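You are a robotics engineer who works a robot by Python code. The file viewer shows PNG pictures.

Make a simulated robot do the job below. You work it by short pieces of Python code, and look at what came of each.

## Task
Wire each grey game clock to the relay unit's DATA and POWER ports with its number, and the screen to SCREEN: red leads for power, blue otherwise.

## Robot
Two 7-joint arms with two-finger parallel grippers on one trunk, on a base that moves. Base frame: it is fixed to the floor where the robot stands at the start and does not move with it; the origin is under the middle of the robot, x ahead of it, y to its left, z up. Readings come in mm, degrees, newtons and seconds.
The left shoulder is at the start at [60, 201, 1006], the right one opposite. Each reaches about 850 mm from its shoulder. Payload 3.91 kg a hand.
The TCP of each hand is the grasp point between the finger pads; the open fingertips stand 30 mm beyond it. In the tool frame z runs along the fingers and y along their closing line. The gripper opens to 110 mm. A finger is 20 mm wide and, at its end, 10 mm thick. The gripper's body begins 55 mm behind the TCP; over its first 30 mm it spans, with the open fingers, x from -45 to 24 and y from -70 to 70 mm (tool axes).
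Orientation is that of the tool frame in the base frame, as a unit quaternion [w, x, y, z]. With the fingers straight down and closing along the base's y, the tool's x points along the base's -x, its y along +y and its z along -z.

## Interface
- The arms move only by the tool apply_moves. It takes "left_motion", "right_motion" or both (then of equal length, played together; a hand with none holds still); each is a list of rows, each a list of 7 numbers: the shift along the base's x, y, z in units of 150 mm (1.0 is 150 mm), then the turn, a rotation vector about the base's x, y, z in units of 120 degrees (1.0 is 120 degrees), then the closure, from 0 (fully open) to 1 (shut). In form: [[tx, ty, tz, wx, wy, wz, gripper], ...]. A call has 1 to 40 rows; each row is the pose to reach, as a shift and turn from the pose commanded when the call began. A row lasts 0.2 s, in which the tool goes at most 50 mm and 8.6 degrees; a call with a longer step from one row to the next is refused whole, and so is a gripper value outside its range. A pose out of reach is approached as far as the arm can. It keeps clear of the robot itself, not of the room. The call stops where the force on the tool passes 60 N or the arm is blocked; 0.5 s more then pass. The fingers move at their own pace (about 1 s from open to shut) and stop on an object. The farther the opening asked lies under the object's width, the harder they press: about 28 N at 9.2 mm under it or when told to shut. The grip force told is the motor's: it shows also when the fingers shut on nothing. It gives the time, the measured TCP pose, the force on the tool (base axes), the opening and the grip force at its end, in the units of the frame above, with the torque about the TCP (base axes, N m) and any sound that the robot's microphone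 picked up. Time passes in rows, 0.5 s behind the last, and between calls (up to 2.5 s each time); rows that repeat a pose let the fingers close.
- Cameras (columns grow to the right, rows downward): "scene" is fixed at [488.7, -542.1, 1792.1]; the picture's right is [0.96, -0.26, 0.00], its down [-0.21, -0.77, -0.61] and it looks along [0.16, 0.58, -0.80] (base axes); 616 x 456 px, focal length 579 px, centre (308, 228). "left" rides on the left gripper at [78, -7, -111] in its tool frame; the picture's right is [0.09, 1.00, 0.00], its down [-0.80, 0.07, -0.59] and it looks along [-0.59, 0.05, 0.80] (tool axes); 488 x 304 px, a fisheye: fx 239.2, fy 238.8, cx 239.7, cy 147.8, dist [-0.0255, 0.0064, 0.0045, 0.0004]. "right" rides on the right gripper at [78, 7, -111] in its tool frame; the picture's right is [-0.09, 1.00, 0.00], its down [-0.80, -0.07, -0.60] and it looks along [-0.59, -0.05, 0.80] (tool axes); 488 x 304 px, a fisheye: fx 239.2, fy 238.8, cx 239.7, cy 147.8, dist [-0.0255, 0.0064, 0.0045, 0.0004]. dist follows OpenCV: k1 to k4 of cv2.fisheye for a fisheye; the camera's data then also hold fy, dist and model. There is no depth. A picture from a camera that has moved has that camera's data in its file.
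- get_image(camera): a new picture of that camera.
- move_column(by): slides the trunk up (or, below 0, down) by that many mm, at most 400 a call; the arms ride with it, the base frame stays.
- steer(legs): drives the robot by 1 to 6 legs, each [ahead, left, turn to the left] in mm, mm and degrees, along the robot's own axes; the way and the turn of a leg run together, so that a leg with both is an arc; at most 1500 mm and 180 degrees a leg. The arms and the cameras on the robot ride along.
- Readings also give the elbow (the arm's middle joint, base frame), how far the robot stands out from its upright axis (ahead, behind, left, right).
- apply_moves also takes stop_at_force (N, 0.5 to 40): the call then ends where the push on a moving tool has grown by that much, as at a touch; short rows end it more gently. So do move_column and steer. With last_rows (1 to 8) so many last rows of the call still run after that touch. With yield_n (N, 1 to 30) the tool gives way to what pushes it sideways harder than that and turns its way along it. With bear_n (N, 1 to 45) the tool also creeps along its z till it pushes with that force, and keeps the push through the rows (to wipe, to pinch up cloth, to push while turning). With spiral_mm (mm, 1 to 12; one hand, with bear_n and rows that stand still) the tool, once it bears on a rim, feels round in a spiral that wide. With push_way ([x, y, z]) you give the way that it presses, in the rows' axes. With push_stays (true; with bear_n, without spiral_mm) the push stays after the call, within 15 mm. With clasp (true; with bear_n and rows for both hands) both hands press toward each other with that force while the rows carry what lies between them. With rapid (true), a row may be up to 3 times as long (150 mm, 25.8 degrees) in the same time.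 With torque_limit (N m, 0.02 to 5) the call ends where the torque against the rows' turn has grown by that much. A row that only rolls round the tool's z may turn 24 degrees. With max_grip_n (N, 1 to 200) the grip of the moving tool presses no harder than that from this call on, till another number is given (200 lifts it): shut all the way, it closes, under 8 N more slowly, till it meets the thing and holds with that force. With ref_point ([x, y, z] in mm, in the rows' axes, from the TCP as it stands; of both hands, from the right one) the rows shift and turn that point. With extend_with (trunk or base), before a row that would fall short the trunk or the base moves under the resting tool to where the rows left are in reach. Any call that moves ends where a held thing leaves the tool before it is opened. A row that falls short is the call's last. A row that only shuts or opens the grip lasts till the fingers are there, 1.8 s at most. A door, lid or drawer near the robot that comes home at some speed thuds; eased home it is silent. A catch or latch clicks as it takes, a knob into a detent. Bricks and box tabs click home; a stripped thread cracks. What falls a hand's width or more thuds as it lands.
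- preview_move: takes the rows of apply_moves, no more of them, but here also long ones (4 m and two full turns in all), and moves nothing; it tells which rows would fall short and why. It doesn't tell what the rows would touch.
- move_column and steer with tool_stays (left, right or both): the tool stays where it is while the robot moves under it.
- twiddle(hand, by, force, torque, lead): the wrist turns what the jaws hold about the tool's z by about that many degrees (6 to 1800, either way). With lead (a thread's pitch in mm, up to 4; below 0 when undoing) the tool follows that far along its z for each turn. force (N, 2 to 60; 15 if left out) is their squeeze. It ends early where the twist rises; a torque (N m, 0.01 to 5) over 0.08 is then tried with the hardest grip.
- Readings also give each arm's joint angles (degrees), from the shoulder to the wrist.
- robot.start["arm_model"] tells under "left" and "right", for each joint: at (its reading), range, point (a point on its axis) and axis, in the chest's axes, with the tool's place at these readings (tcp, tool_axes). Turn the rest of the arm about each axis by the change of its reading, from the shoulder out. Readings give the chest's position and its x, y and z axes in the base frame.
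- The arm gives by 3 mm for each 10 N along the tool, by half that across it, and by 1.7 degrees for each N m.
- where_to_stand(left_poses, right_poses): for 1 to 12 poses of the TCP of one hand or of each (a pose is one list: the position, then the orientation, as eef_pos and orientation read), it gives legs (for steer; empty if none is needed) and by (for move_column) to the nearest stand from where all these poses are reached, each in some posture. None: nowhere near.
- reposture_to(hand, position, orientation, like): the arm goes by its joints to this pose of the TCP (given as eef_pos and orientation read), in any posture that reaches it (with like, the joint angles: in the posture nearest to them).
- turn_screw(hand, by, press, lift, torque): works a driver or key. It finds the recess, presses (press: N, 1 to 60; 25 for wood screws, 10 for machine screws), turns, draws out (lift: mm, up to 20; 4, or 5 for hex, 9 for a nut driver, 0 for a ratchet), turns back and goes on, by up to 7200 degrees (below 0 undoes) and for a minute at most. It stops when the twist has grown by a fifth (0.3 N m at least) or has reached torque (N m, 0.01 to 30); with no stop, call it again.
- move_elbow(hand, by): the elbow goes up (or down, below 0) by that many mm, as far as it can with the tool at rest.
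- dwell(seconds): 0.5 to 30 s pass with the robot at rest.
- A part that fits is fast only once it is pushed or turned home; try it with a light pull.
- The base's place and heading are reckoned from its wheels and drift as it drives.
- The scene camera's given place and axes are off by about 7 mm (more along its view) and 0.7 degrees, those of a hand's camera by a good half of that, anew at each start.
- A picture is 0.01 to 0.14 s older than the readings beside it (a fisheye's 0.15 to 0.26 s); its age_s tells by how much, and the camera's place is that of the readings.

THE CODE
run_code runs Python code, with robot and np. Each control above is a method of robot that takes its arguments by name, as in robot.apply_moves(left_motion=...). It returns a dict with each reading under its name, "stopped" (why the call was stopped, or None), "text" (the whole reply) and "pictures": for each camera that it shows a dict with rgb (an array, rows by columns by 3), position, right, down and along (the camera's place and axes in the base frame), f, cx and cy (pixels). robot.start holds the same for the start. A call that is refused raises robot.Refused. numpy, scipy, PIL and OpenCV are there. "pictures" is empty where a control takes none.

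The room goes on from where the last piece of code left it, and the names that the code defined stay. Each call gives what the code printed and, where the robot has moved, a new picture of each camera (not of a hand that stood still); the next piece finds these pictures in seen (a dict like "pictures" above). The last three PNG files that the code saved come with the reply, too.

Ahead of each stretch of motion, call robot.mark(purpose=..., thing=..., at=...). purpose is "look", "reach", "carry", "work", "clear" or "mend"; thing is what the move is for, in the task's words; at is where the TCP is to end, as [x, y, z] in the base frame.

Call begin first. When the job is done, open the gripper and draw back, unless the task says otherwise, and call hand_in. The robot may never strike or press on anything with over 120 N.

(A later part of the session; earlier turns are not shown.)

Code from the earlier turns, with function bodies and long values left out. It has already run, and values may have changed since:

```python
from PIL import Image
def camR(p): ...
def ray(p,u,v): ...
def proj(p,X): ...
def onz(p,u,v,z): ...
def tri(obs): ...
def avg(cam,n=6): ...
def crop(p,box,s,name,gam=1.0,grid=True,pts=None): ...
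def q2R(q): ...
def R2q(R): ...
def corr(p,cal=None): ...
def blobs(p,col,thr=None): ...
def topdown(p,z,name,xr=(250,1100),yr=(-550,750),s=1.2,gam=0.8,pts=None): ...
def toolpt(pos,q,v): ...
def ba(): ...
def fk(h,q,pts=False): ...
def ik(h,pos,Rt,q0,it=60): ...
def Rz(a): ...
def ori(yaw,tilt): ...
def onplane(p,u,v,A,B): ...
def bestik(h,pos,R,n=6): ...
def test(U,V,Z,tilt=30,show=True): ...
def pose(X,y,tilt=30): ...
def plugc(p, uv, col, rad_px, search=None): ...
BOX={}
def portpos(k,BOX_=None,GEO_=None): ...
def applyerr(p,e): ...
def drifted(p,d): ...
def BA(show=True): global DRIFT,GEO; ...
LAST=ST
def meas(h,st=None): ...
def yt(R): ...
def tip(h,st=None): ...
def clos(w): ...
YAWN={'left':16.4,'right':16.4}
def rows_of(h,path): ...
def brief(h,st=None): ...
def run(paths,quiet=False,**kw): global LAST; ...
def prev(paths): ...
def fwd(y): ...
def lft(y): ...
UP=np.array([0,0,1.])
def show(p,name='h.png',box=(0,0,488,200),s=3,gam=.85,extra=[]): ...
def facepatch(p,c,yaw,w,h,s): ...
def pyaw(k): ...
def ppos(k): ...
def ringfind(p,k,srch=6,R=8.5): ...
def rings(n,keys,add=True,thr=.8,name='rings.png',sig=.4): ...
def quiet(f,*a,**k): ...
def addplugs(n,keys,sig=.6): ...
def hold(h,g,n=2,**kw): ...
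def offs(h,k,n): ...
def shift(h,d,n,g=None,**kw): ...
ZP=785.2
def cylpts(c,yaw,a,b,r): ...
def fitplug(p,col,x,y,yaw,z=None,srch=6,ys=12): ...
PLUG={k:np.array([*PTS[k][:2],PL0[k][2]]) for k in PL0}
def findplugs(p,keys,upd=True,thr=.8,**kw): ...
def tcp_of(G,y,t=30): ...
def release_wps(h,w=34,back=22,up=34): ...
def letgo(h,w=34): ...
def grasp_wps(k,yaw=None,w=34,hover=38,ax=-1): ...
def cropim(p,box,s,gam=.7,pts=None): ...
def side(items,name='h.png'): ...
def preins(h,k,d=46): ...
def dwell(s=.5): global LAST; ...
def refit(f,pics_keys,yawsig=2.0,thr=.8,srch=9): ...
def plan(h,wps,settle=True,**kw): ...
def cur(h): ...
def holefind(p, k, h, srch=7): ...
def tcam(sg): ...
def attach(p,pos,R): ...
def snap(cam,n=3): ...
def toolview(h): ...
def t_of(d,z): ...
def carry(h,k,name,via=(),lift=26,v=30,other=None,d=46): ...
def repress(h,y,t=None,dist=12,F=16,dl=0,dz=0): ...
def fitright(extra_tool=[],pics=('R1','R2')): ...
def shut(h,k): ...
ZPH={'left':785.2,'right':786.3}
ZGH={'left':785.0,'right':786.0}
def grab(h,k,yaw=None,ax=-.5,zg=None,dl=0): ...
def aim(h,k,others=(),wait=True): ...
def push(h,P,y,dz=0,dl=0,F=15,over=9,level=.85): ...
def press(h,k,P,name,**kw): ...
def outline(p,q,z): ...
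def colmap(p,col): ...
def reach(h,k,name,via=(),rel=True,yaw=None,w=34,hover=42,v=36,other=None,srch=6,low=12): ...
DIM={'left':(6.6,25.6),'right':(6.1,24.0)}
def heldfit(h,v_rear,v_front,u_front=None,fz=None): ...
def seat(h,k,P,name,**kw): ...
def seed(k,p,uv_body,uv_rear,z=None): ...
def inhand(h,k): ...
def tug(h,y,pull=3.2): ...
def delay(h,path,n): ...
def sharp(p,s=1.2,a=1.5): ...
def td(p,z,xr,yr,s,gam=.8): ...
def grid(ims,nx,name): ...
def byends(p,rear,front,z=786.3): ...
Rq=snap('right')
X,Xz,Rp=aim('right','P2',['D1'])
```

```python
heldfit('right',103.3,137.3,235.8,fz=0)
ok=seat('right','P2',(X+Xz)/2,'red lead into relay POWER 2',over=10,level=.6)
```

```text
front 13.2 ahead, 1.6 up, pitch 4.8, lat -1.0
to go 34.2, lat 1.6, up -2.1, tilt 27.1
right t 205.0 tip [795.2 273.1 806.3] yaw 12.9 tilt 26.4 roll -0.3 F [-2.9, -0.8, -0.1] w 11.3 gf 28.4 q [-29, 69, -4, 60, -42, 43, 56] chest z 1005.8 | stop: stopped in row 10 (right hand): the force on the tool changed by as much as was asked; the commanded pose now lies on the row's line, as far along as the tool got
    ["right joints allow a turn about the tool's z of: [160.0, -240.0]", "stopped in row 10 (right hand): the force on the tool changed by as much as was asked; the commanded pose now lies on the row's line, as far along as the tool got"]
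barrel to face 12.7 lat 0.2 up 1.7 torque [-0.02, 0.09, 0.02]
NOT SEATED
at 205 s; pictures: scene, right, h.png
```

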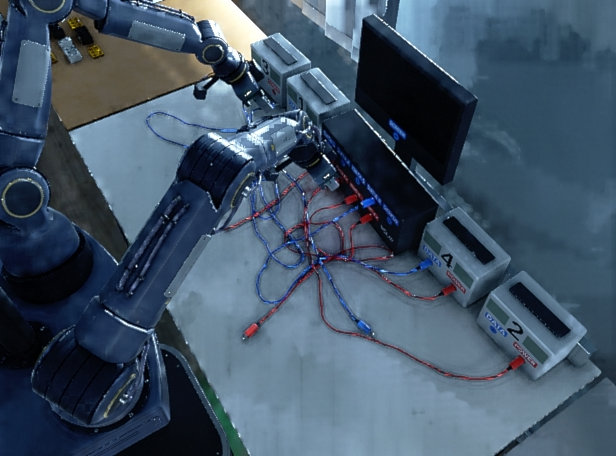

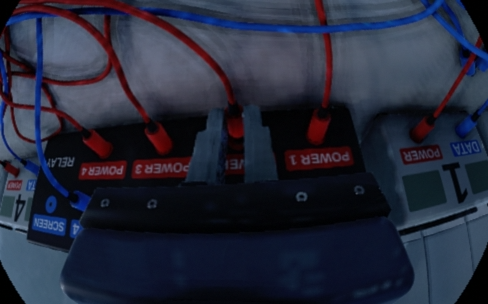

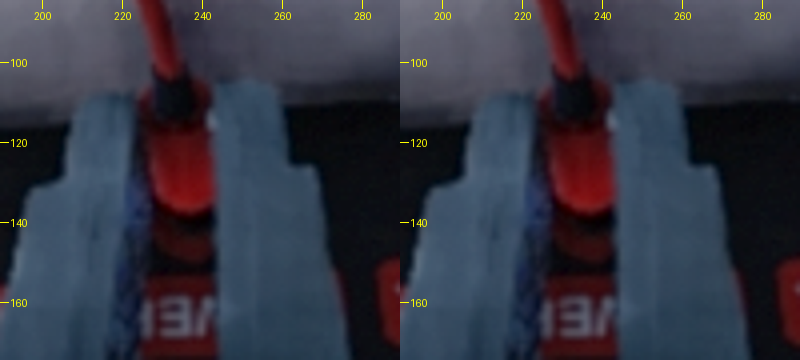

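```python
DIM['right']=(6.25,24.8)
robot.mark(purpose='mend',thing='red lead into relay POWER 2',at=tcp_of(ppos('P2')-fwd(13)*15,13))
y=13.1; p,R=cur('right'); Rn=ori(y,28); T=p+30*R[:,2]; yy=YAWN['right']
path=[(T-fwd(y)*3.5+UP*1.2-30*R[:,2],R,1.0,yy)]+[(T+fwd(y)*s+UP*2.3-30*Rn[:,2],Rn,1.0,yy) for s in(-3,0,3,6,9,12,15,18,21)]
run({'right':path},stop_at_force=16)
a_=snap('right'); ok='snap' in LAST['text']
if ok: ok=tug('right',y)
b_=snap('right'); side([(a_,(190,85,290,175),4),(b_,(190,85,290,175),4)]); print(ok)
```

```text
right t 207.4 tip [805.8 274.7 810.7] yaw 13.0 tilt 27.9 roll -0.5 F [-2.6, -1.7, 0.1] w 11.3 gf 28.3 q [-29, 70, -5, 59, -42, 42, 56] chest z 1005.8 | stop: stopped in row 9 (right hand): the force on the tool changed by as much as was asked; the commanded pose now lies on the row's line, as far along as the tool got
    ["right joints allow a turn about the tool's z of: [160.0, -240.0]", 'heard: snap', "stopped in row 9 (right hand): the force on the tool changed by as much as was asked; the commanded pose now lies on the row's line, as far along as the tool got"]
tug: went -0.2, pull 7.1 N []
True
at 208 s; pictures: scene, right, h.png
```

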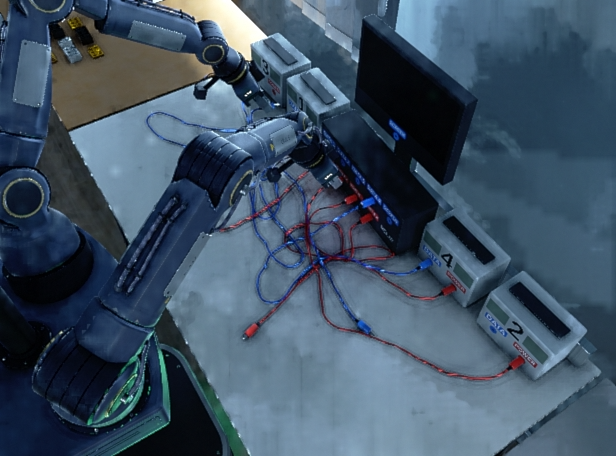

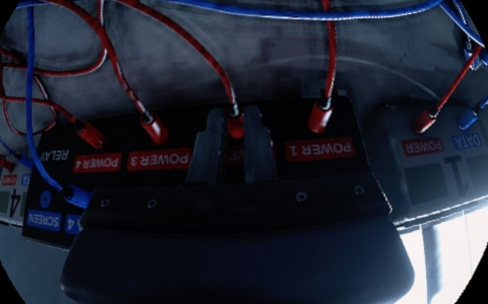

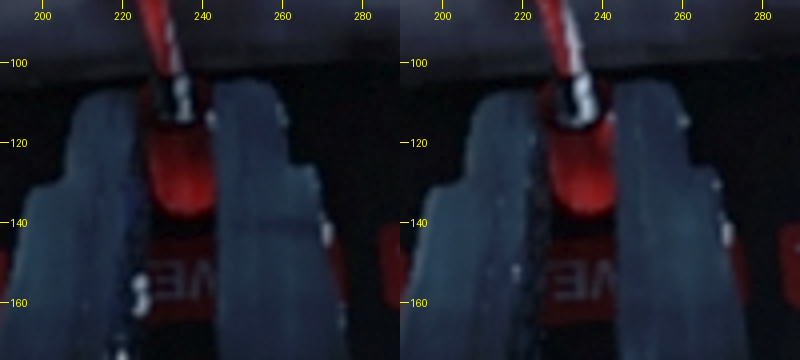

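```python
S=snap('scene',5); seed('K2',S,(364,327),(357,321))
letgo('right')
X=np.r_[PLUG['K2'][:2],ZP]; a=PLUG['K2'][2]
pr=plan('right',release_wps('right',back=32,up=48)+[(np.array([745,170,905.]),5,30,None),(np.array([730,20,905.]),-25,30,None),(X-fwd(a)*15+UP*90,a,30,clos(26))],v=38,settle=False)
G,y=preins('left','D2')
robot.mark(purpose='carry',thing='blue lead to relay DATA 2',at=tcp_of(G+fwd(y)*33,y))
pl=delay('left',plan('left',[(np.array([730,370,885.]),10,30,None),(G,y,30,None)],v=26,settle=False),8)
print(len(pr),len(pl))
run({'left':pl,'right':pr})
X,Xz,Lp=aim('left','D2',['D1','D3'])
```

```text
K2 [753.4 -77.3 -60.2] score 0.89 change [-1.1  2.2  0.7] 
15 18
left t 213.8 tip [773.4 264.9 865.1] yaw 12.6 tilt 30.2 roll -0.2 F [-0.7, 0.5, -0.2] w 11.8 gf 28.1 q [-22, 49, -5, 84, -44, 30, 46] chest z 1005.4 | stop: None
    ["left joints allow a turn about the tool's z of: [230.0, -200.0]", "right joints allow a turn about the tool's z of: [140.0, -300.0]"]
right t 213.8 tip [743.6 -65.8 874.5] yaw -60.4 tilt 29.8 roll 0.0 F [-0.3, 0.6, 0.1] w 25.8 gf 0.0 q [-34, 43, -33, 96, -36, 52, 108] chest z 1005.4 | stop: None
    ["left joints allow a turn about the tool's z of: [230.0, -200.0]", "right joints allow a turn about the tool's z of: [140.0, -300.0]"]
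D1 [308.5 148.1] score 0.96 left,up (np.float64(1.8), np.float64(-1.2)) 
D3 [171.  138.6] score 0.96 left,up (np.float64(1.1), np.float64(-1.5)) 
hole D2 [240.4 143.1] score 0.94 left 1.3 up -1.5 | at port height: fwd -3.2 left 1.2
plug line [[243.9, 98.7], [240.1, 134.8], [237.5, 145.4]] F [0.1, -0.1, -0.4]
at 215 s; pictures: scene, right, left, h.png
```

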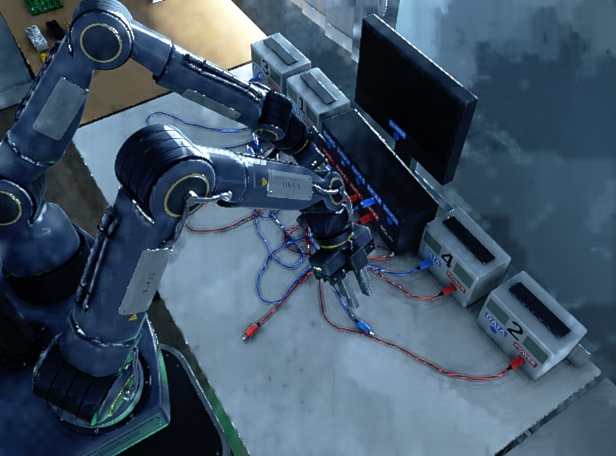

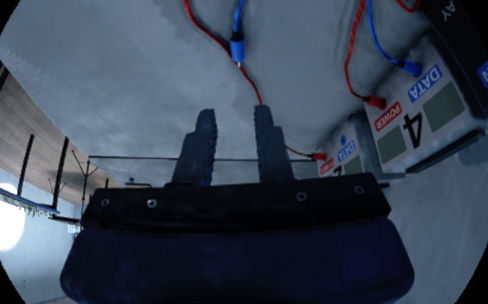

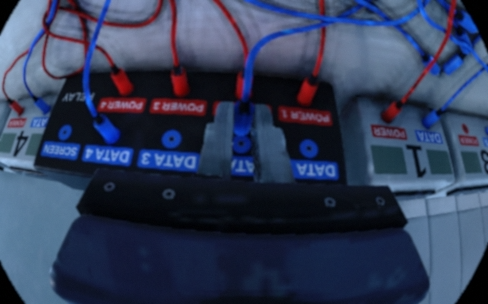

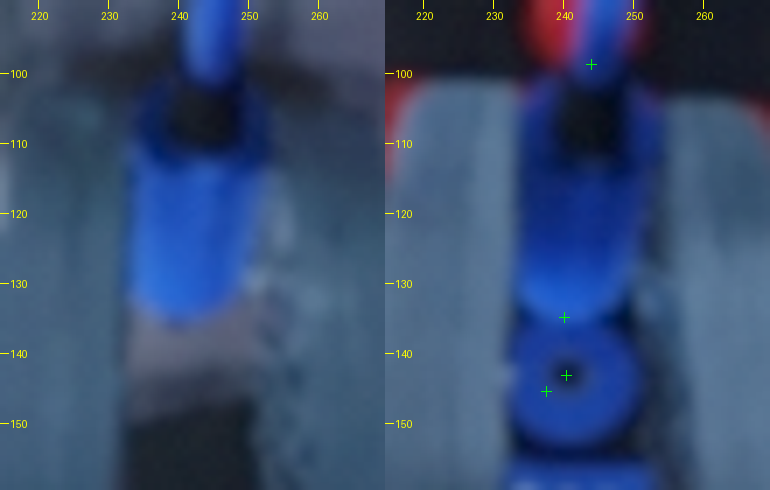

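```python
heldfit('left',99.7,135.7,240.3,fz=-.6)
ok=seat('left','D2',.5*X+.5*Xz,'blue lead into relay DATA 2',over=10,level=.6)
```

```text
front 15.4 ahead, -0.0 up, pitch 1.8, lat 0.1
to go 32.9, lat 1.9, up -2.7, tilt 28.9
left t 217.5 tip [807.6 274.2 862.5] yaw 13.2 tilt 28.2 roll 0.0 F [-2.9, 0.4, 0.9] w 11.8 gf 27.8 q [-18, 54, -1, 73, -42, 37, 39] chest z 1005.3 | stop: stopped in row 11 (left hand): the force on the tool changed by as much as was asked; the commanded pose now lies on the row's line, as far along as the tool got
    ["left joints allow a turn about the tool's z of: [220.0, -190.0]", 'heard: snap', "stopped in row 11 (left hand): the force on the tool changed by as much as was asked; the commanded pose now lies on the row's line, as far along as the tool got"]
barrel to face -2.6 lat 0.9 up 0.8 torque [0.05, 0.04, 0.04]
tug: went 0.4, pull 8.3 N []
OK
at 218 s; pictures: scene, left, h.png
```

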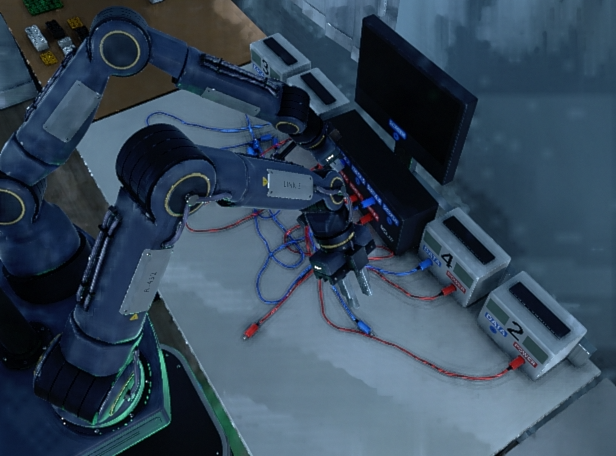

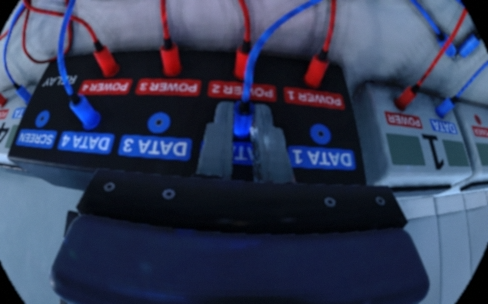

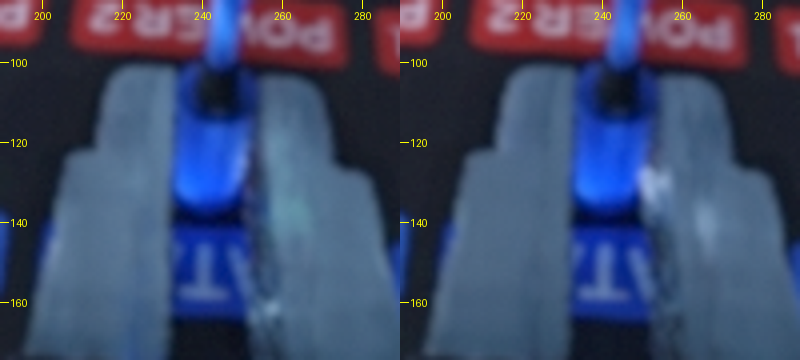

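```python
letgo('left')
robot.mark(purpose='reach',thing='loose blue plugs in front of clock 1',at=tcp_of([640,420,900],15,5))
run({'left':plan('left',release_wps('left',back=34,up=42)+[(np.array([710,350,915.]),15,18,clos(80)),(np.array([640,410,895.]),15,4,clos(110))],v=34,settle=False)})
dwell()
La=snap('left',6); S=snap('scene',6)
o=topdown(corr(sharp(La,1.5,1.2)),786,'t.png',xr=(540,800),yr=(220,580),s=4)
crop(sharp(S,1,.6),(215,100,335,230),9,'s.png',.75)
```

```text
left t 222.0 tip [634.4 409.2 892.9] yaw 15.1 tilt 3.8 roll -0.0 F [-0.4, -0.2, 0.1] w 110.2 gf 0.0 q [1, 35, 4, 84, -26, 61, 13] chest z 1006.4 | stop: None
    ["left joints allow a turn about the tool's z of: [200.0, -210.0]"]
at 222 s; pictures: scene, left, t.png, s.png
```

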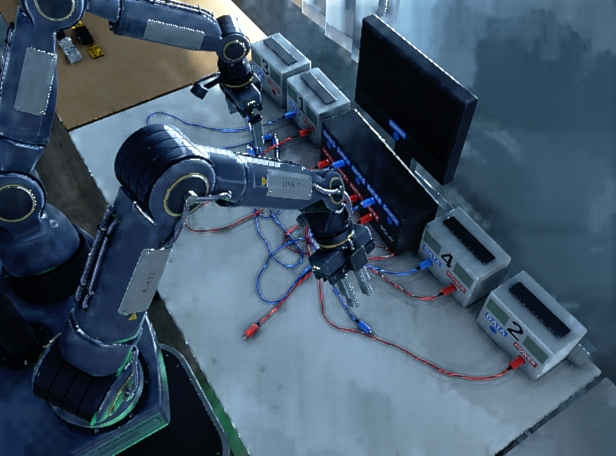

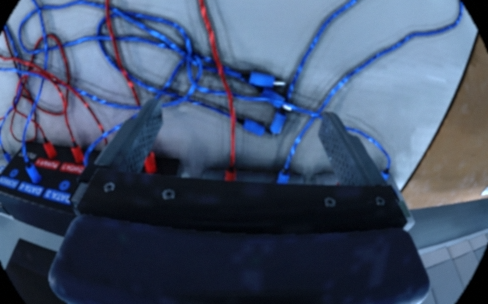

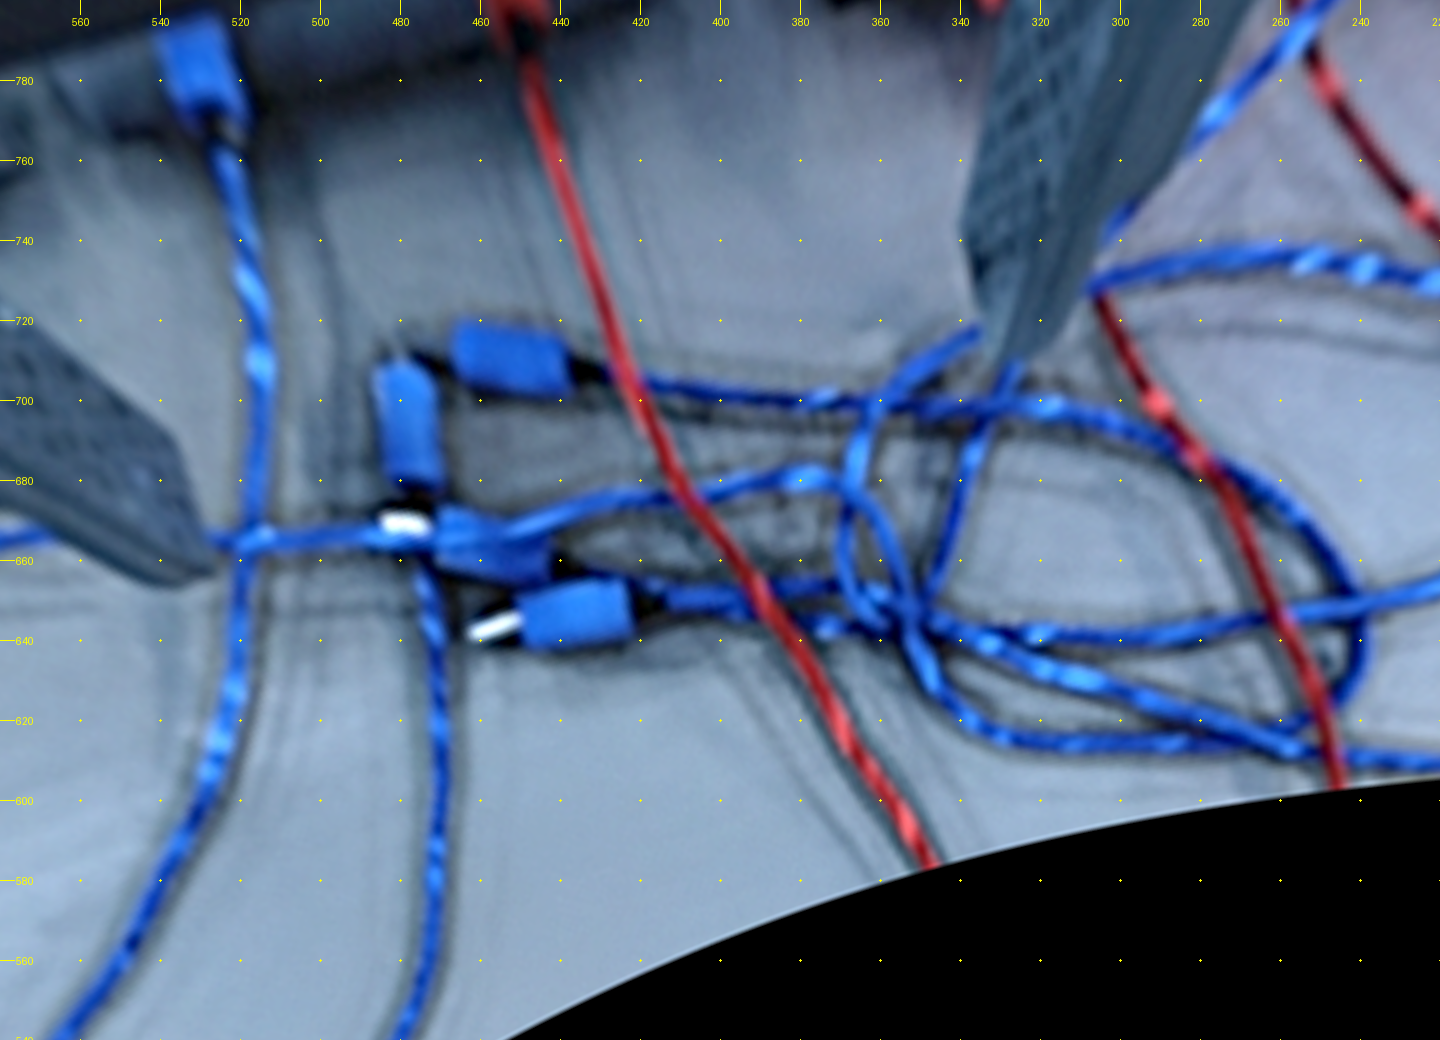

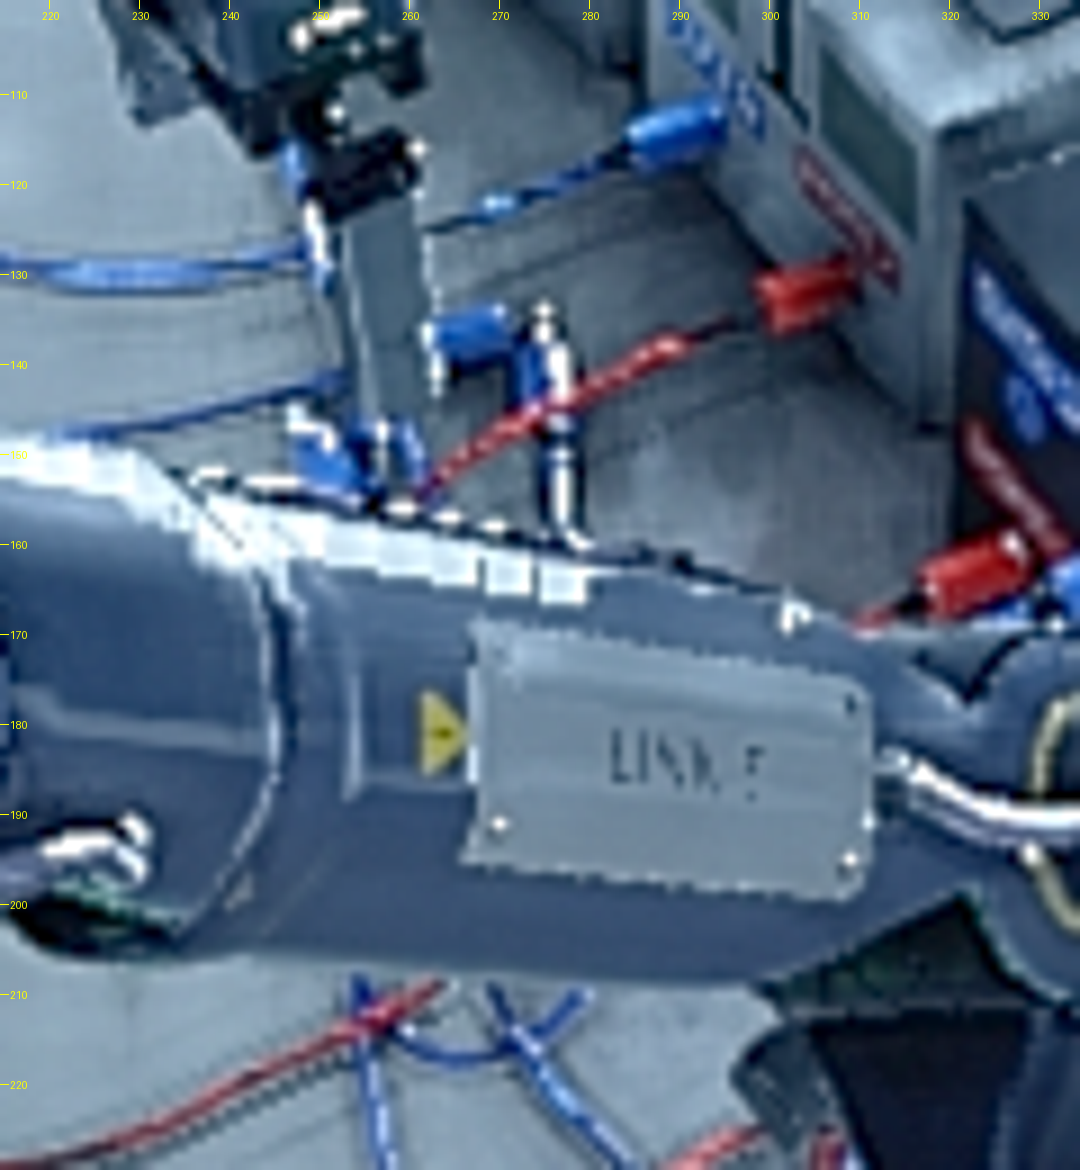

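```python
Ra=snap('right',5); findplugs(Ra,['K2'],z=786.3,thr=.6)
topdown(corr(Ra),783,'t.png',xr=(700,800),yr=(-130,-20),s=7,gam=.7)
crop(Ra,(180,0,290,110),6,'h.png',.65,pts=outline(Ra,PLUG['K2'],786.3))
```

```text
K2 [752.1 -75.8 -61.9] score 0.84 change [-1.3  1.5 -1.7]
at 222 s; pictures: t.png, h.png
```

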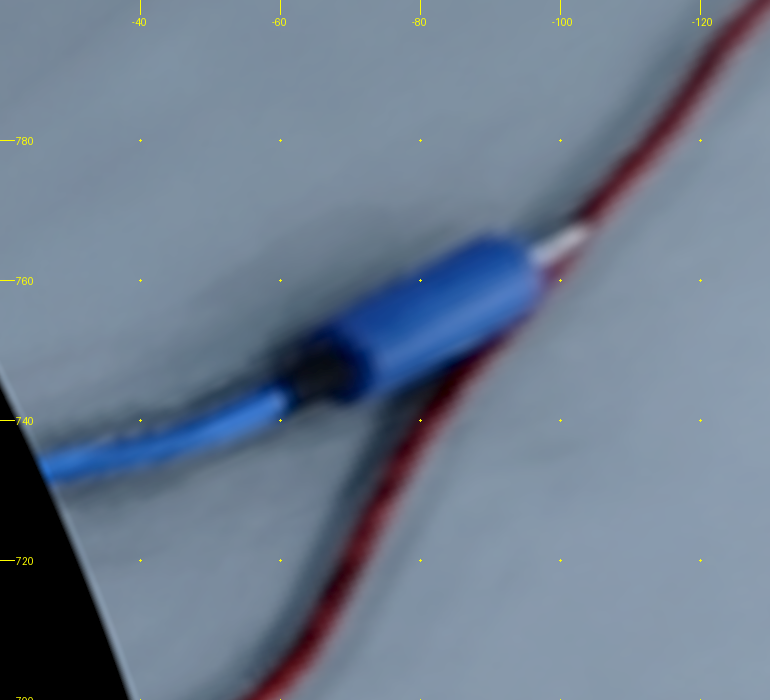

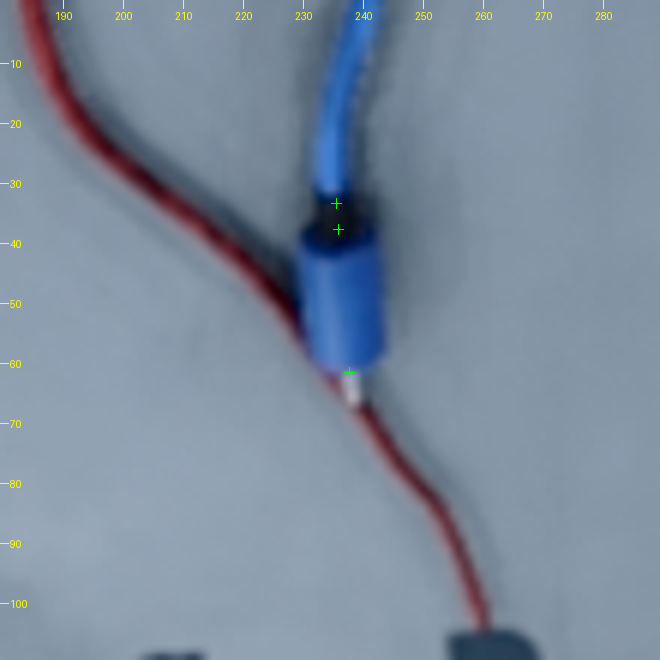

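```python
x,y_,a=PLUG['K2']; G=np.array([x,y_,ZGH['right']])-fwd(a)*1
robot.mark(purpose='reach',thing='blue lead for clock 2',at=tcp_of(G+lft(a)*12,a))
run({'right':plan('right',[(G+UP*30-fwd(a)*4,a,30,clos(22)),(G+UP*7,a,30,None)],v=22,settle=False)+[]},quiet=True)
run({'right':plan('right',[(G+UP*6+lft(a)*13,a,30,clos(19)),(G+lft(a)*14+UP*.2,a,30,None)],v=4.5,settle=False)})
Ra=snap('right'); findplugs(Ra,['K2'],z=786.3,thr=.6,srch=14); side([(Ra,(170,60,310,170),4,outline(Ra,PLUG['K2'],786.3))])
```

```text
right t 225.8 tip [764.7 -68.9 785.4] yaw -61.7 tilt 30.2 roll -0.1 F [0.1, 0.0, -0.5] w 19.7 gf 0.1 q [-28, 56, -33, 92, -36, 43, 112] chest z 1006.4 | stop: None
    ["right joints allow a turn about the tool's z of: [130.0, -300.0]"]
K2 [763.3 -72.  -59.1] score 0.60 change [11.2  3.8  2.8] REJ
at 226 s; pictures: scene, right, h.png
```

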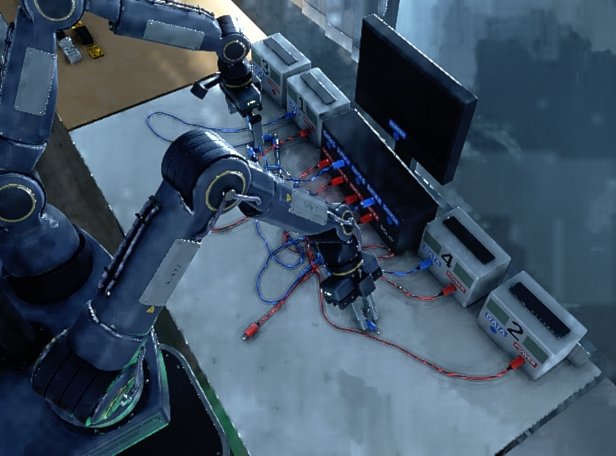

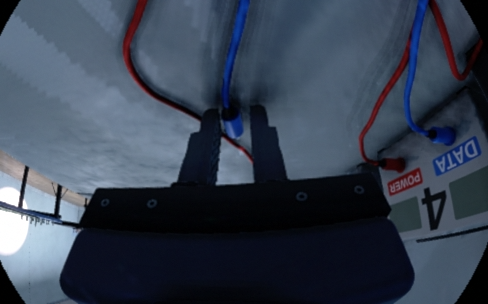

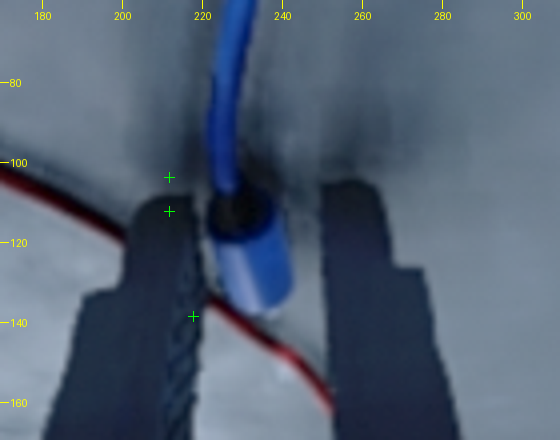

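```python
hold('right',1.0,1); Rg=inhand('right','K2')
carry('right','c2D','blue lead to clock 2 DATA',via=[(np.array([850,-145,830.]),-18,30,None)],lift=28,v=18)
X,Xz,Rp=aim('right','c2D',[])
La=snap('left',5); topdown(corr(sharp(La,1.5,1.2)),786,'t.png',xr=(540,800),yr=(180,580),s=3); None
```

```text
right t 226.5 tip [764.3 -69.  785.7] yaw -61.7 tilt 30.2 roll -0.2 F [0.0, 0.8, 0.1] w 11.0 gf 28.2 q [-28, 56, -33, 92, -36, 43, 112] chest z 1006.4 | stop: None
    ["right joints allow a turn about the tool's z of: [130.0, -300.0]"]
held K2 ax 5.3 lat 0.2 dz 0.5 dyaw 1.1 score 0.55
right t 230.2 tip [ 929.6 -172.8  807.9] yaw 18.1 tilt 29.8 roll -0.1 F [-0.5, 0.5, -0.4] w 11.1 gf 28.3 q [33, 49, 20, 71, -37, 31, -5] chest z 1006.4 | stop: None
    ["right joints allow a turn about the tool's z of: [230.0, -180.0]"]
hole c2D [241.  149.4] score 0.90 left 0.1 up 0.3 | at port height: fwd 0.8 left 0.1
plug line [[233.9, 105.6], [237.8, 140.1], [240.6, 148.9]] F [0.1, 0.8, -0.4]
at 231 s; pictures: scene, right, h.png, t.png
```

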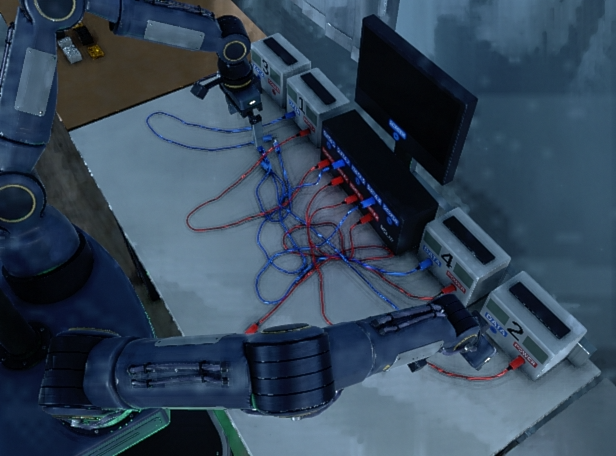

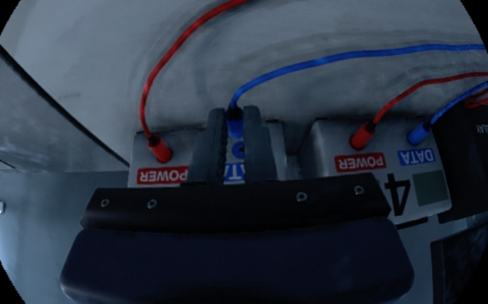

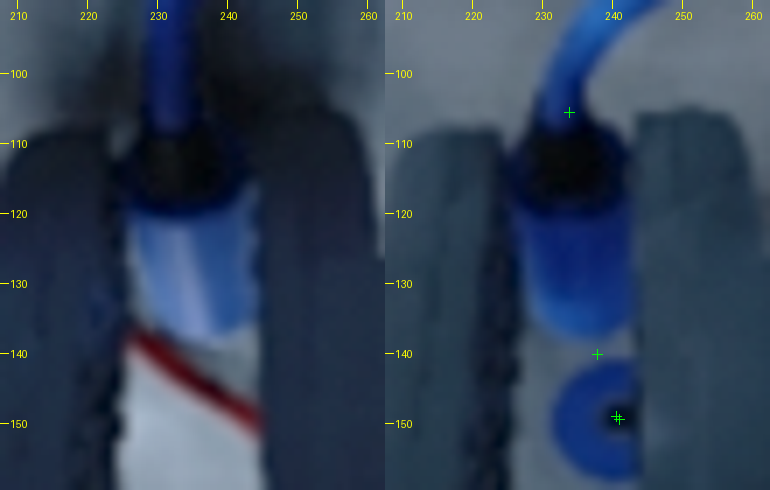

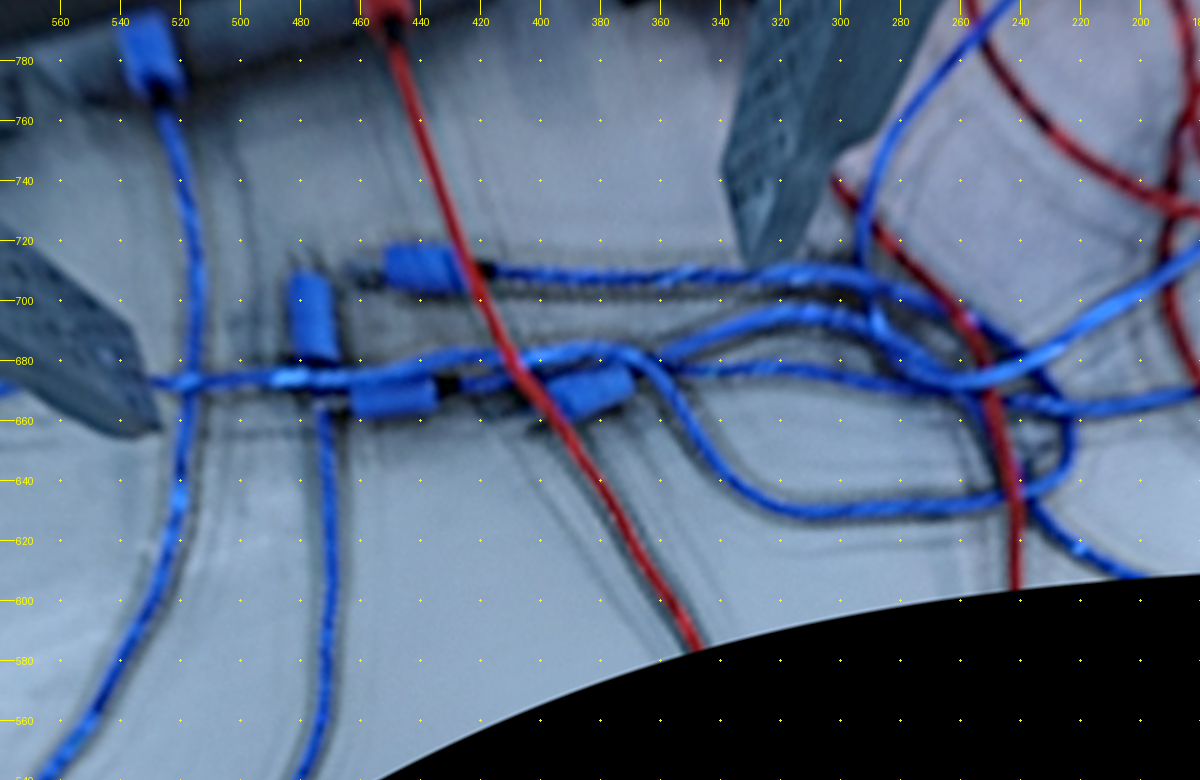

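```python
heldfit('right',105.2,138.5,236.3,fz=.4)
ok=seat('right','c2D',(X+Xz)/2,'blue lead into clock 2 DATA',over=13,level=.6,y=17.8)
```

```text
front 16.0 ahead, 0.9 up, pitch 1.5, lat -0.9
to go 35.6, lat 1.3, up -0.1, tilt 29.1
right t 233.9 tip [ 966.4 -159.7  806.2] yaw 17.9 tilt 28.6 roll 0.2 F [-6.0, -1.2, 1.1] w 11.1 gf 28.1 q [30, 55, 20, 58, -36, 38, -7] chest z 1006.4 | stop: stopped in row 13 (right hand): the force on the tool changed by as much as was asked; the commanded pose now lies on the row's line, as far along as the tool got
    ["right joints allow a turn about the tool's z of: [220.0, -180.0]", 'heard: snap', "stopped in row 13 (right hand): the force on the tool changed by as much as was asked; the commanded pose now lies on the row's line, as far along as the tool got"]
barrel to face -3.1 lat -0.3 up 2.2 torque [-0.03, 0.22, -0.11]
tug: went -3.7, pull 4.1 N []
OK
at 235 s; pictures: scene, right, h.png
```

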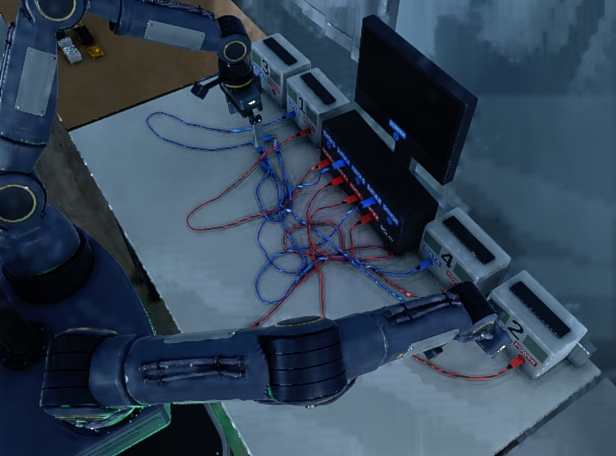

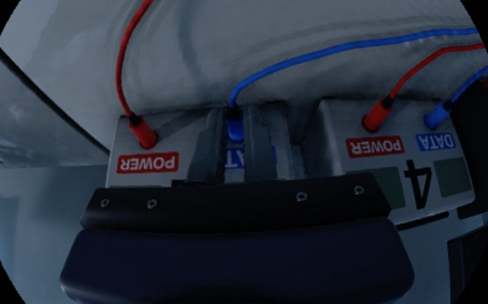

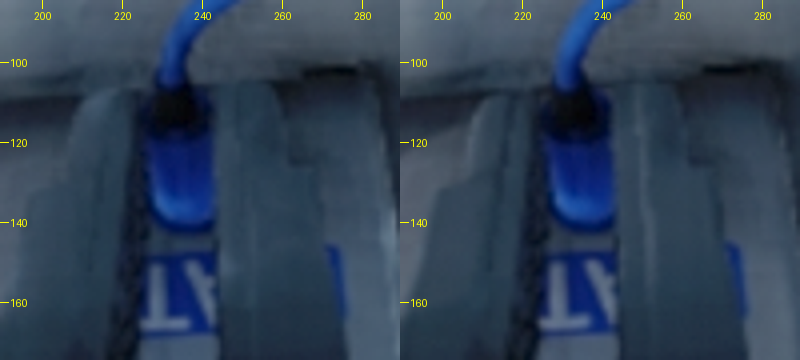

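```python
letgo('right')
robot.mark(purpose='clear',thing='clock 2',at=tcp_of([800,-260,930],17))
run({'right':plan('right',release_wps('right',back=30,up=45)+[(np.array([800,-260,930.]),17,30,None)],v=36,settle=False)})
La=snap('left',6); S=snap('scene',6)
topdown(corr(sharp(La,1.5,1.2)),786,'t.png',xr=(560,800),yr=(170,560),s=4)
crop(sharp(S,1,.6),(225,110,415,330),6,'s.png',.75)
```

```text
right t 237.7 tip [ 797.6 -262.7  931.1] yaw 17.3 tilt 29.8 roll -0.1 F [-0.1, 0.3, -1.2] w 34.4 gf 0.1 q [54, 19, 30, 94, -19, 35, -23] chest z 1006.0 | stop: None
    ["right joints allow a turn about the tool's z of: [250.0, -180.0]"]
at 238 s; pictures: scene, right, t.png, s.png
```

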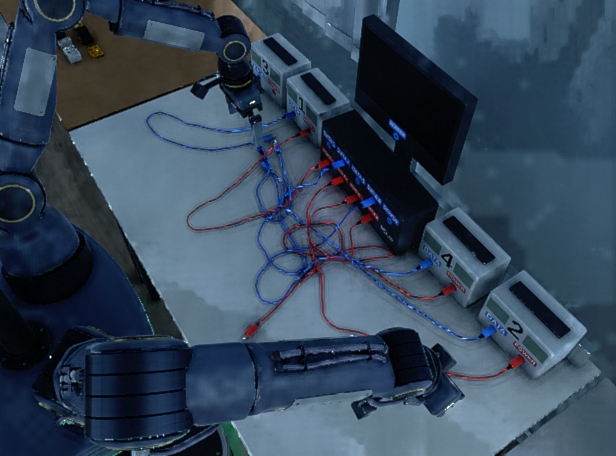

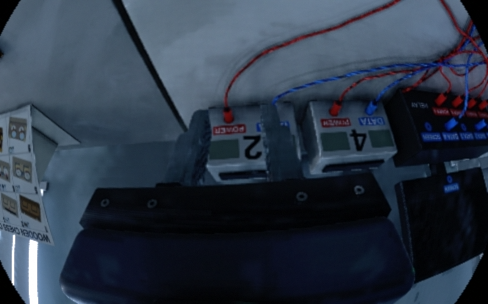

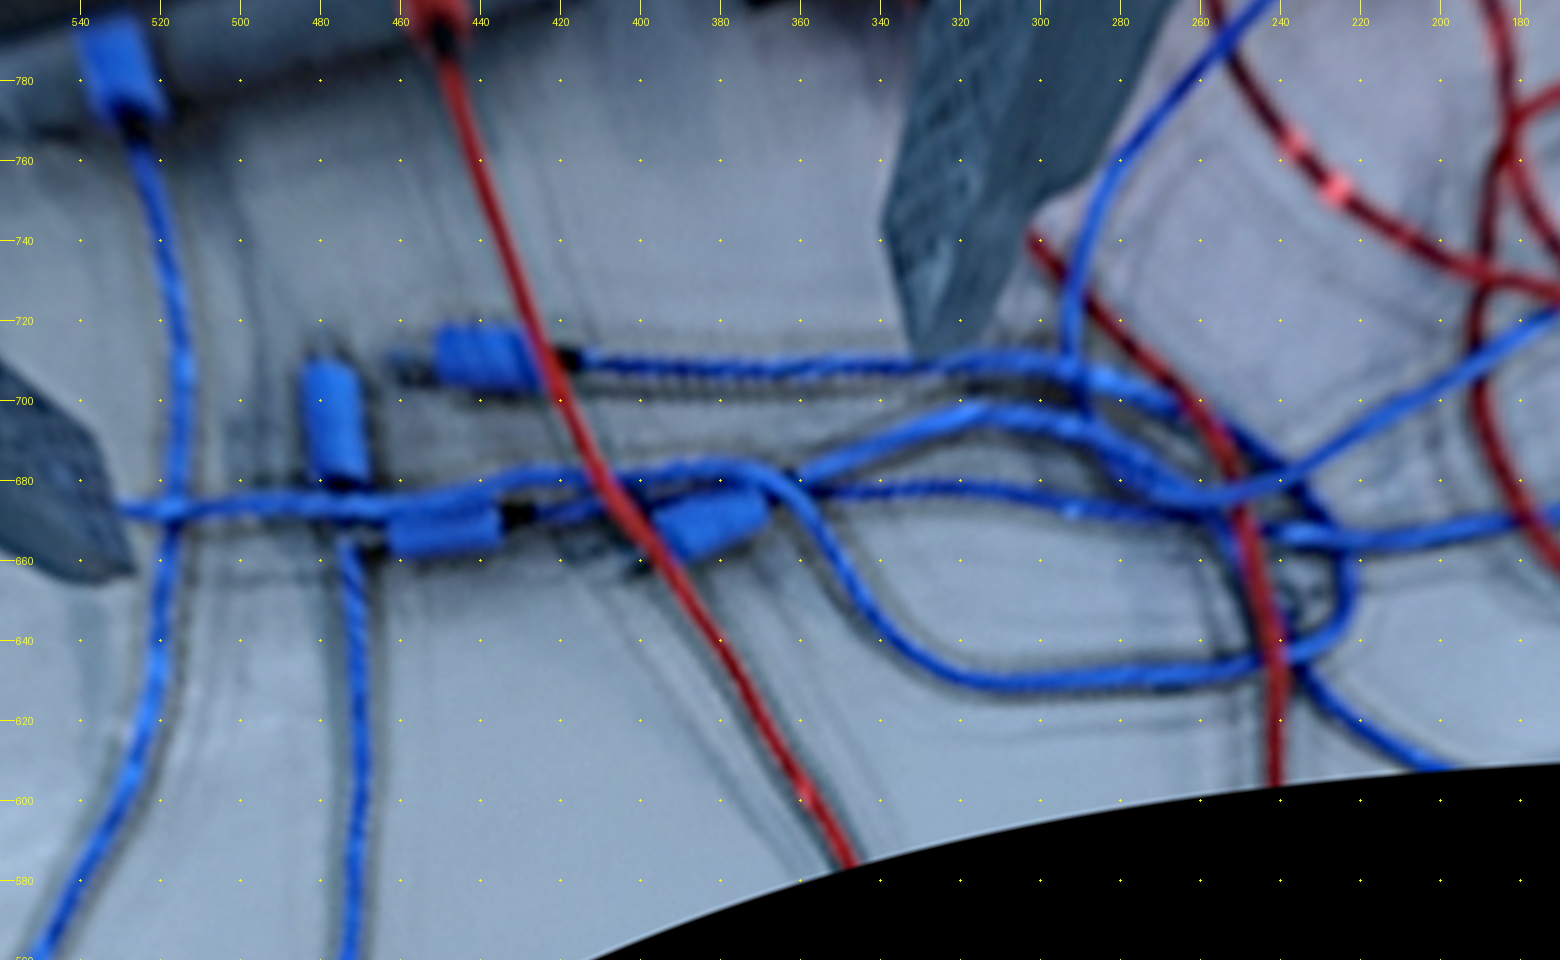

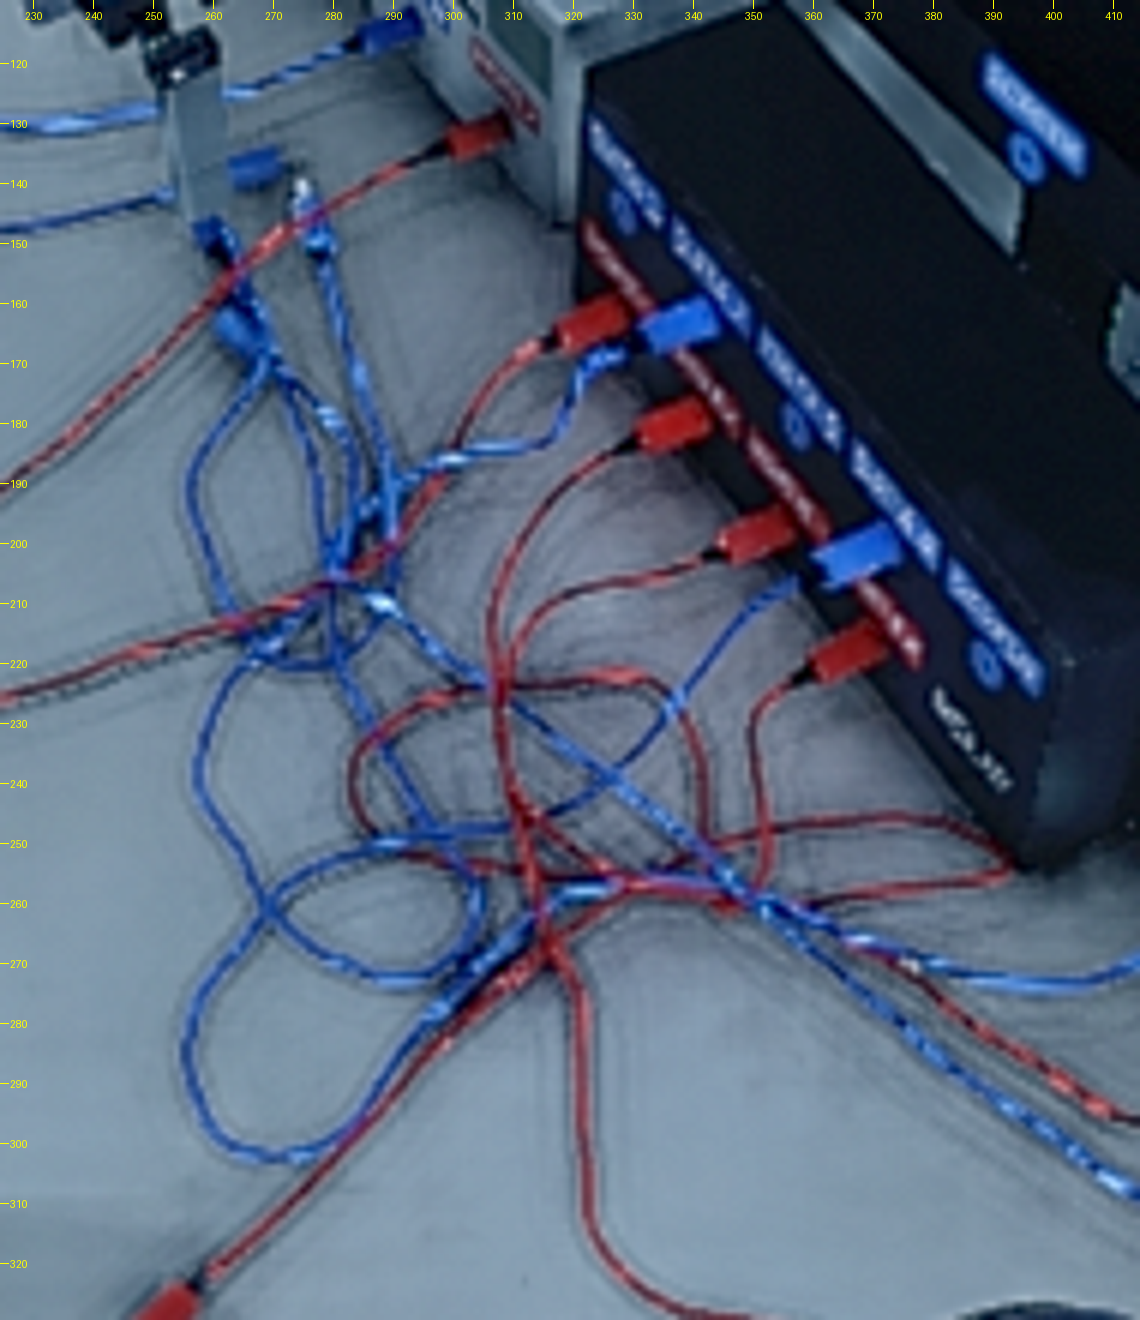

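```python
print(PLUG, BOX, ZPH, ZGH)
ps=snap('scene'); pl=snap('left')
Image.fromarray(ps['rgb']).resize((1232,912),Image.LANCZOS).save('s.png')
Image.fromarray(pl['rgb']).resize((1464,912),Image.LANCZOS).save('l.png')
```

```text
{'C1': array([687. , 525.3, -17. ]), 'C2': array([688.40419611, 475.62192759,   9.63162804]), 'A1': array([421.06942703, 430.29014396, 101.19238013]), 'A2': array([466.17492672, 449.7951374 , 104.5319956 ]), 'B1': array([607.15463994, 438.87843205,  44.8096441 ]), 'B2': array([706.75037865, 458.53327741,  60.27091624]), 'H1': array([749.7719879 , 318.88560374,  15.5660283 ]), 'H2': array([769. , 277.3,  12.5]), 'E1': array([822.58588828, 148.01449959,   5.76205255]), 'E2': array([780.36953669,  59.17286194,  22.13563336]), 'F1': array([ 562.33873142,  -47.65622387, -134.25752348]), 'F2': array([ 576.35980057,  -52.2363218 , -125.27415546]), 'G1': array([856.42233218, -75.12846508, -42.01716397]), 'G2': array([802. , -74.3, -31.5]), 'I1': array([ 897.02220234, -160.30083032,    7.32362737]), 'I2': array([ 908.13878024, -207.68554094,   13.1300617 ]), 'K1': array([787.5167541 , 194.03856301, -27.29205521]), 'K2': array([752.10214467, -75.76608318, -61.90171554])} {'c3': array([734.27951282, 644.33444768,  18.7       ]), 'c1': array([786.28269038, 487.72864472,  14.20041947]), 'rel': array([835.52523906, 217.62782153,  13.03138567]), 'c4': array([938.88021948, -19.27694631,  16.91481956]), 'c2': array([ 990.0300511 , -191.52031065,   18.23508175])} {'left': 785.2, 'right': 786.3} {'left': 785.0, 'right': 786.0}
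at 238 s; pictures: s.png, l.png
```

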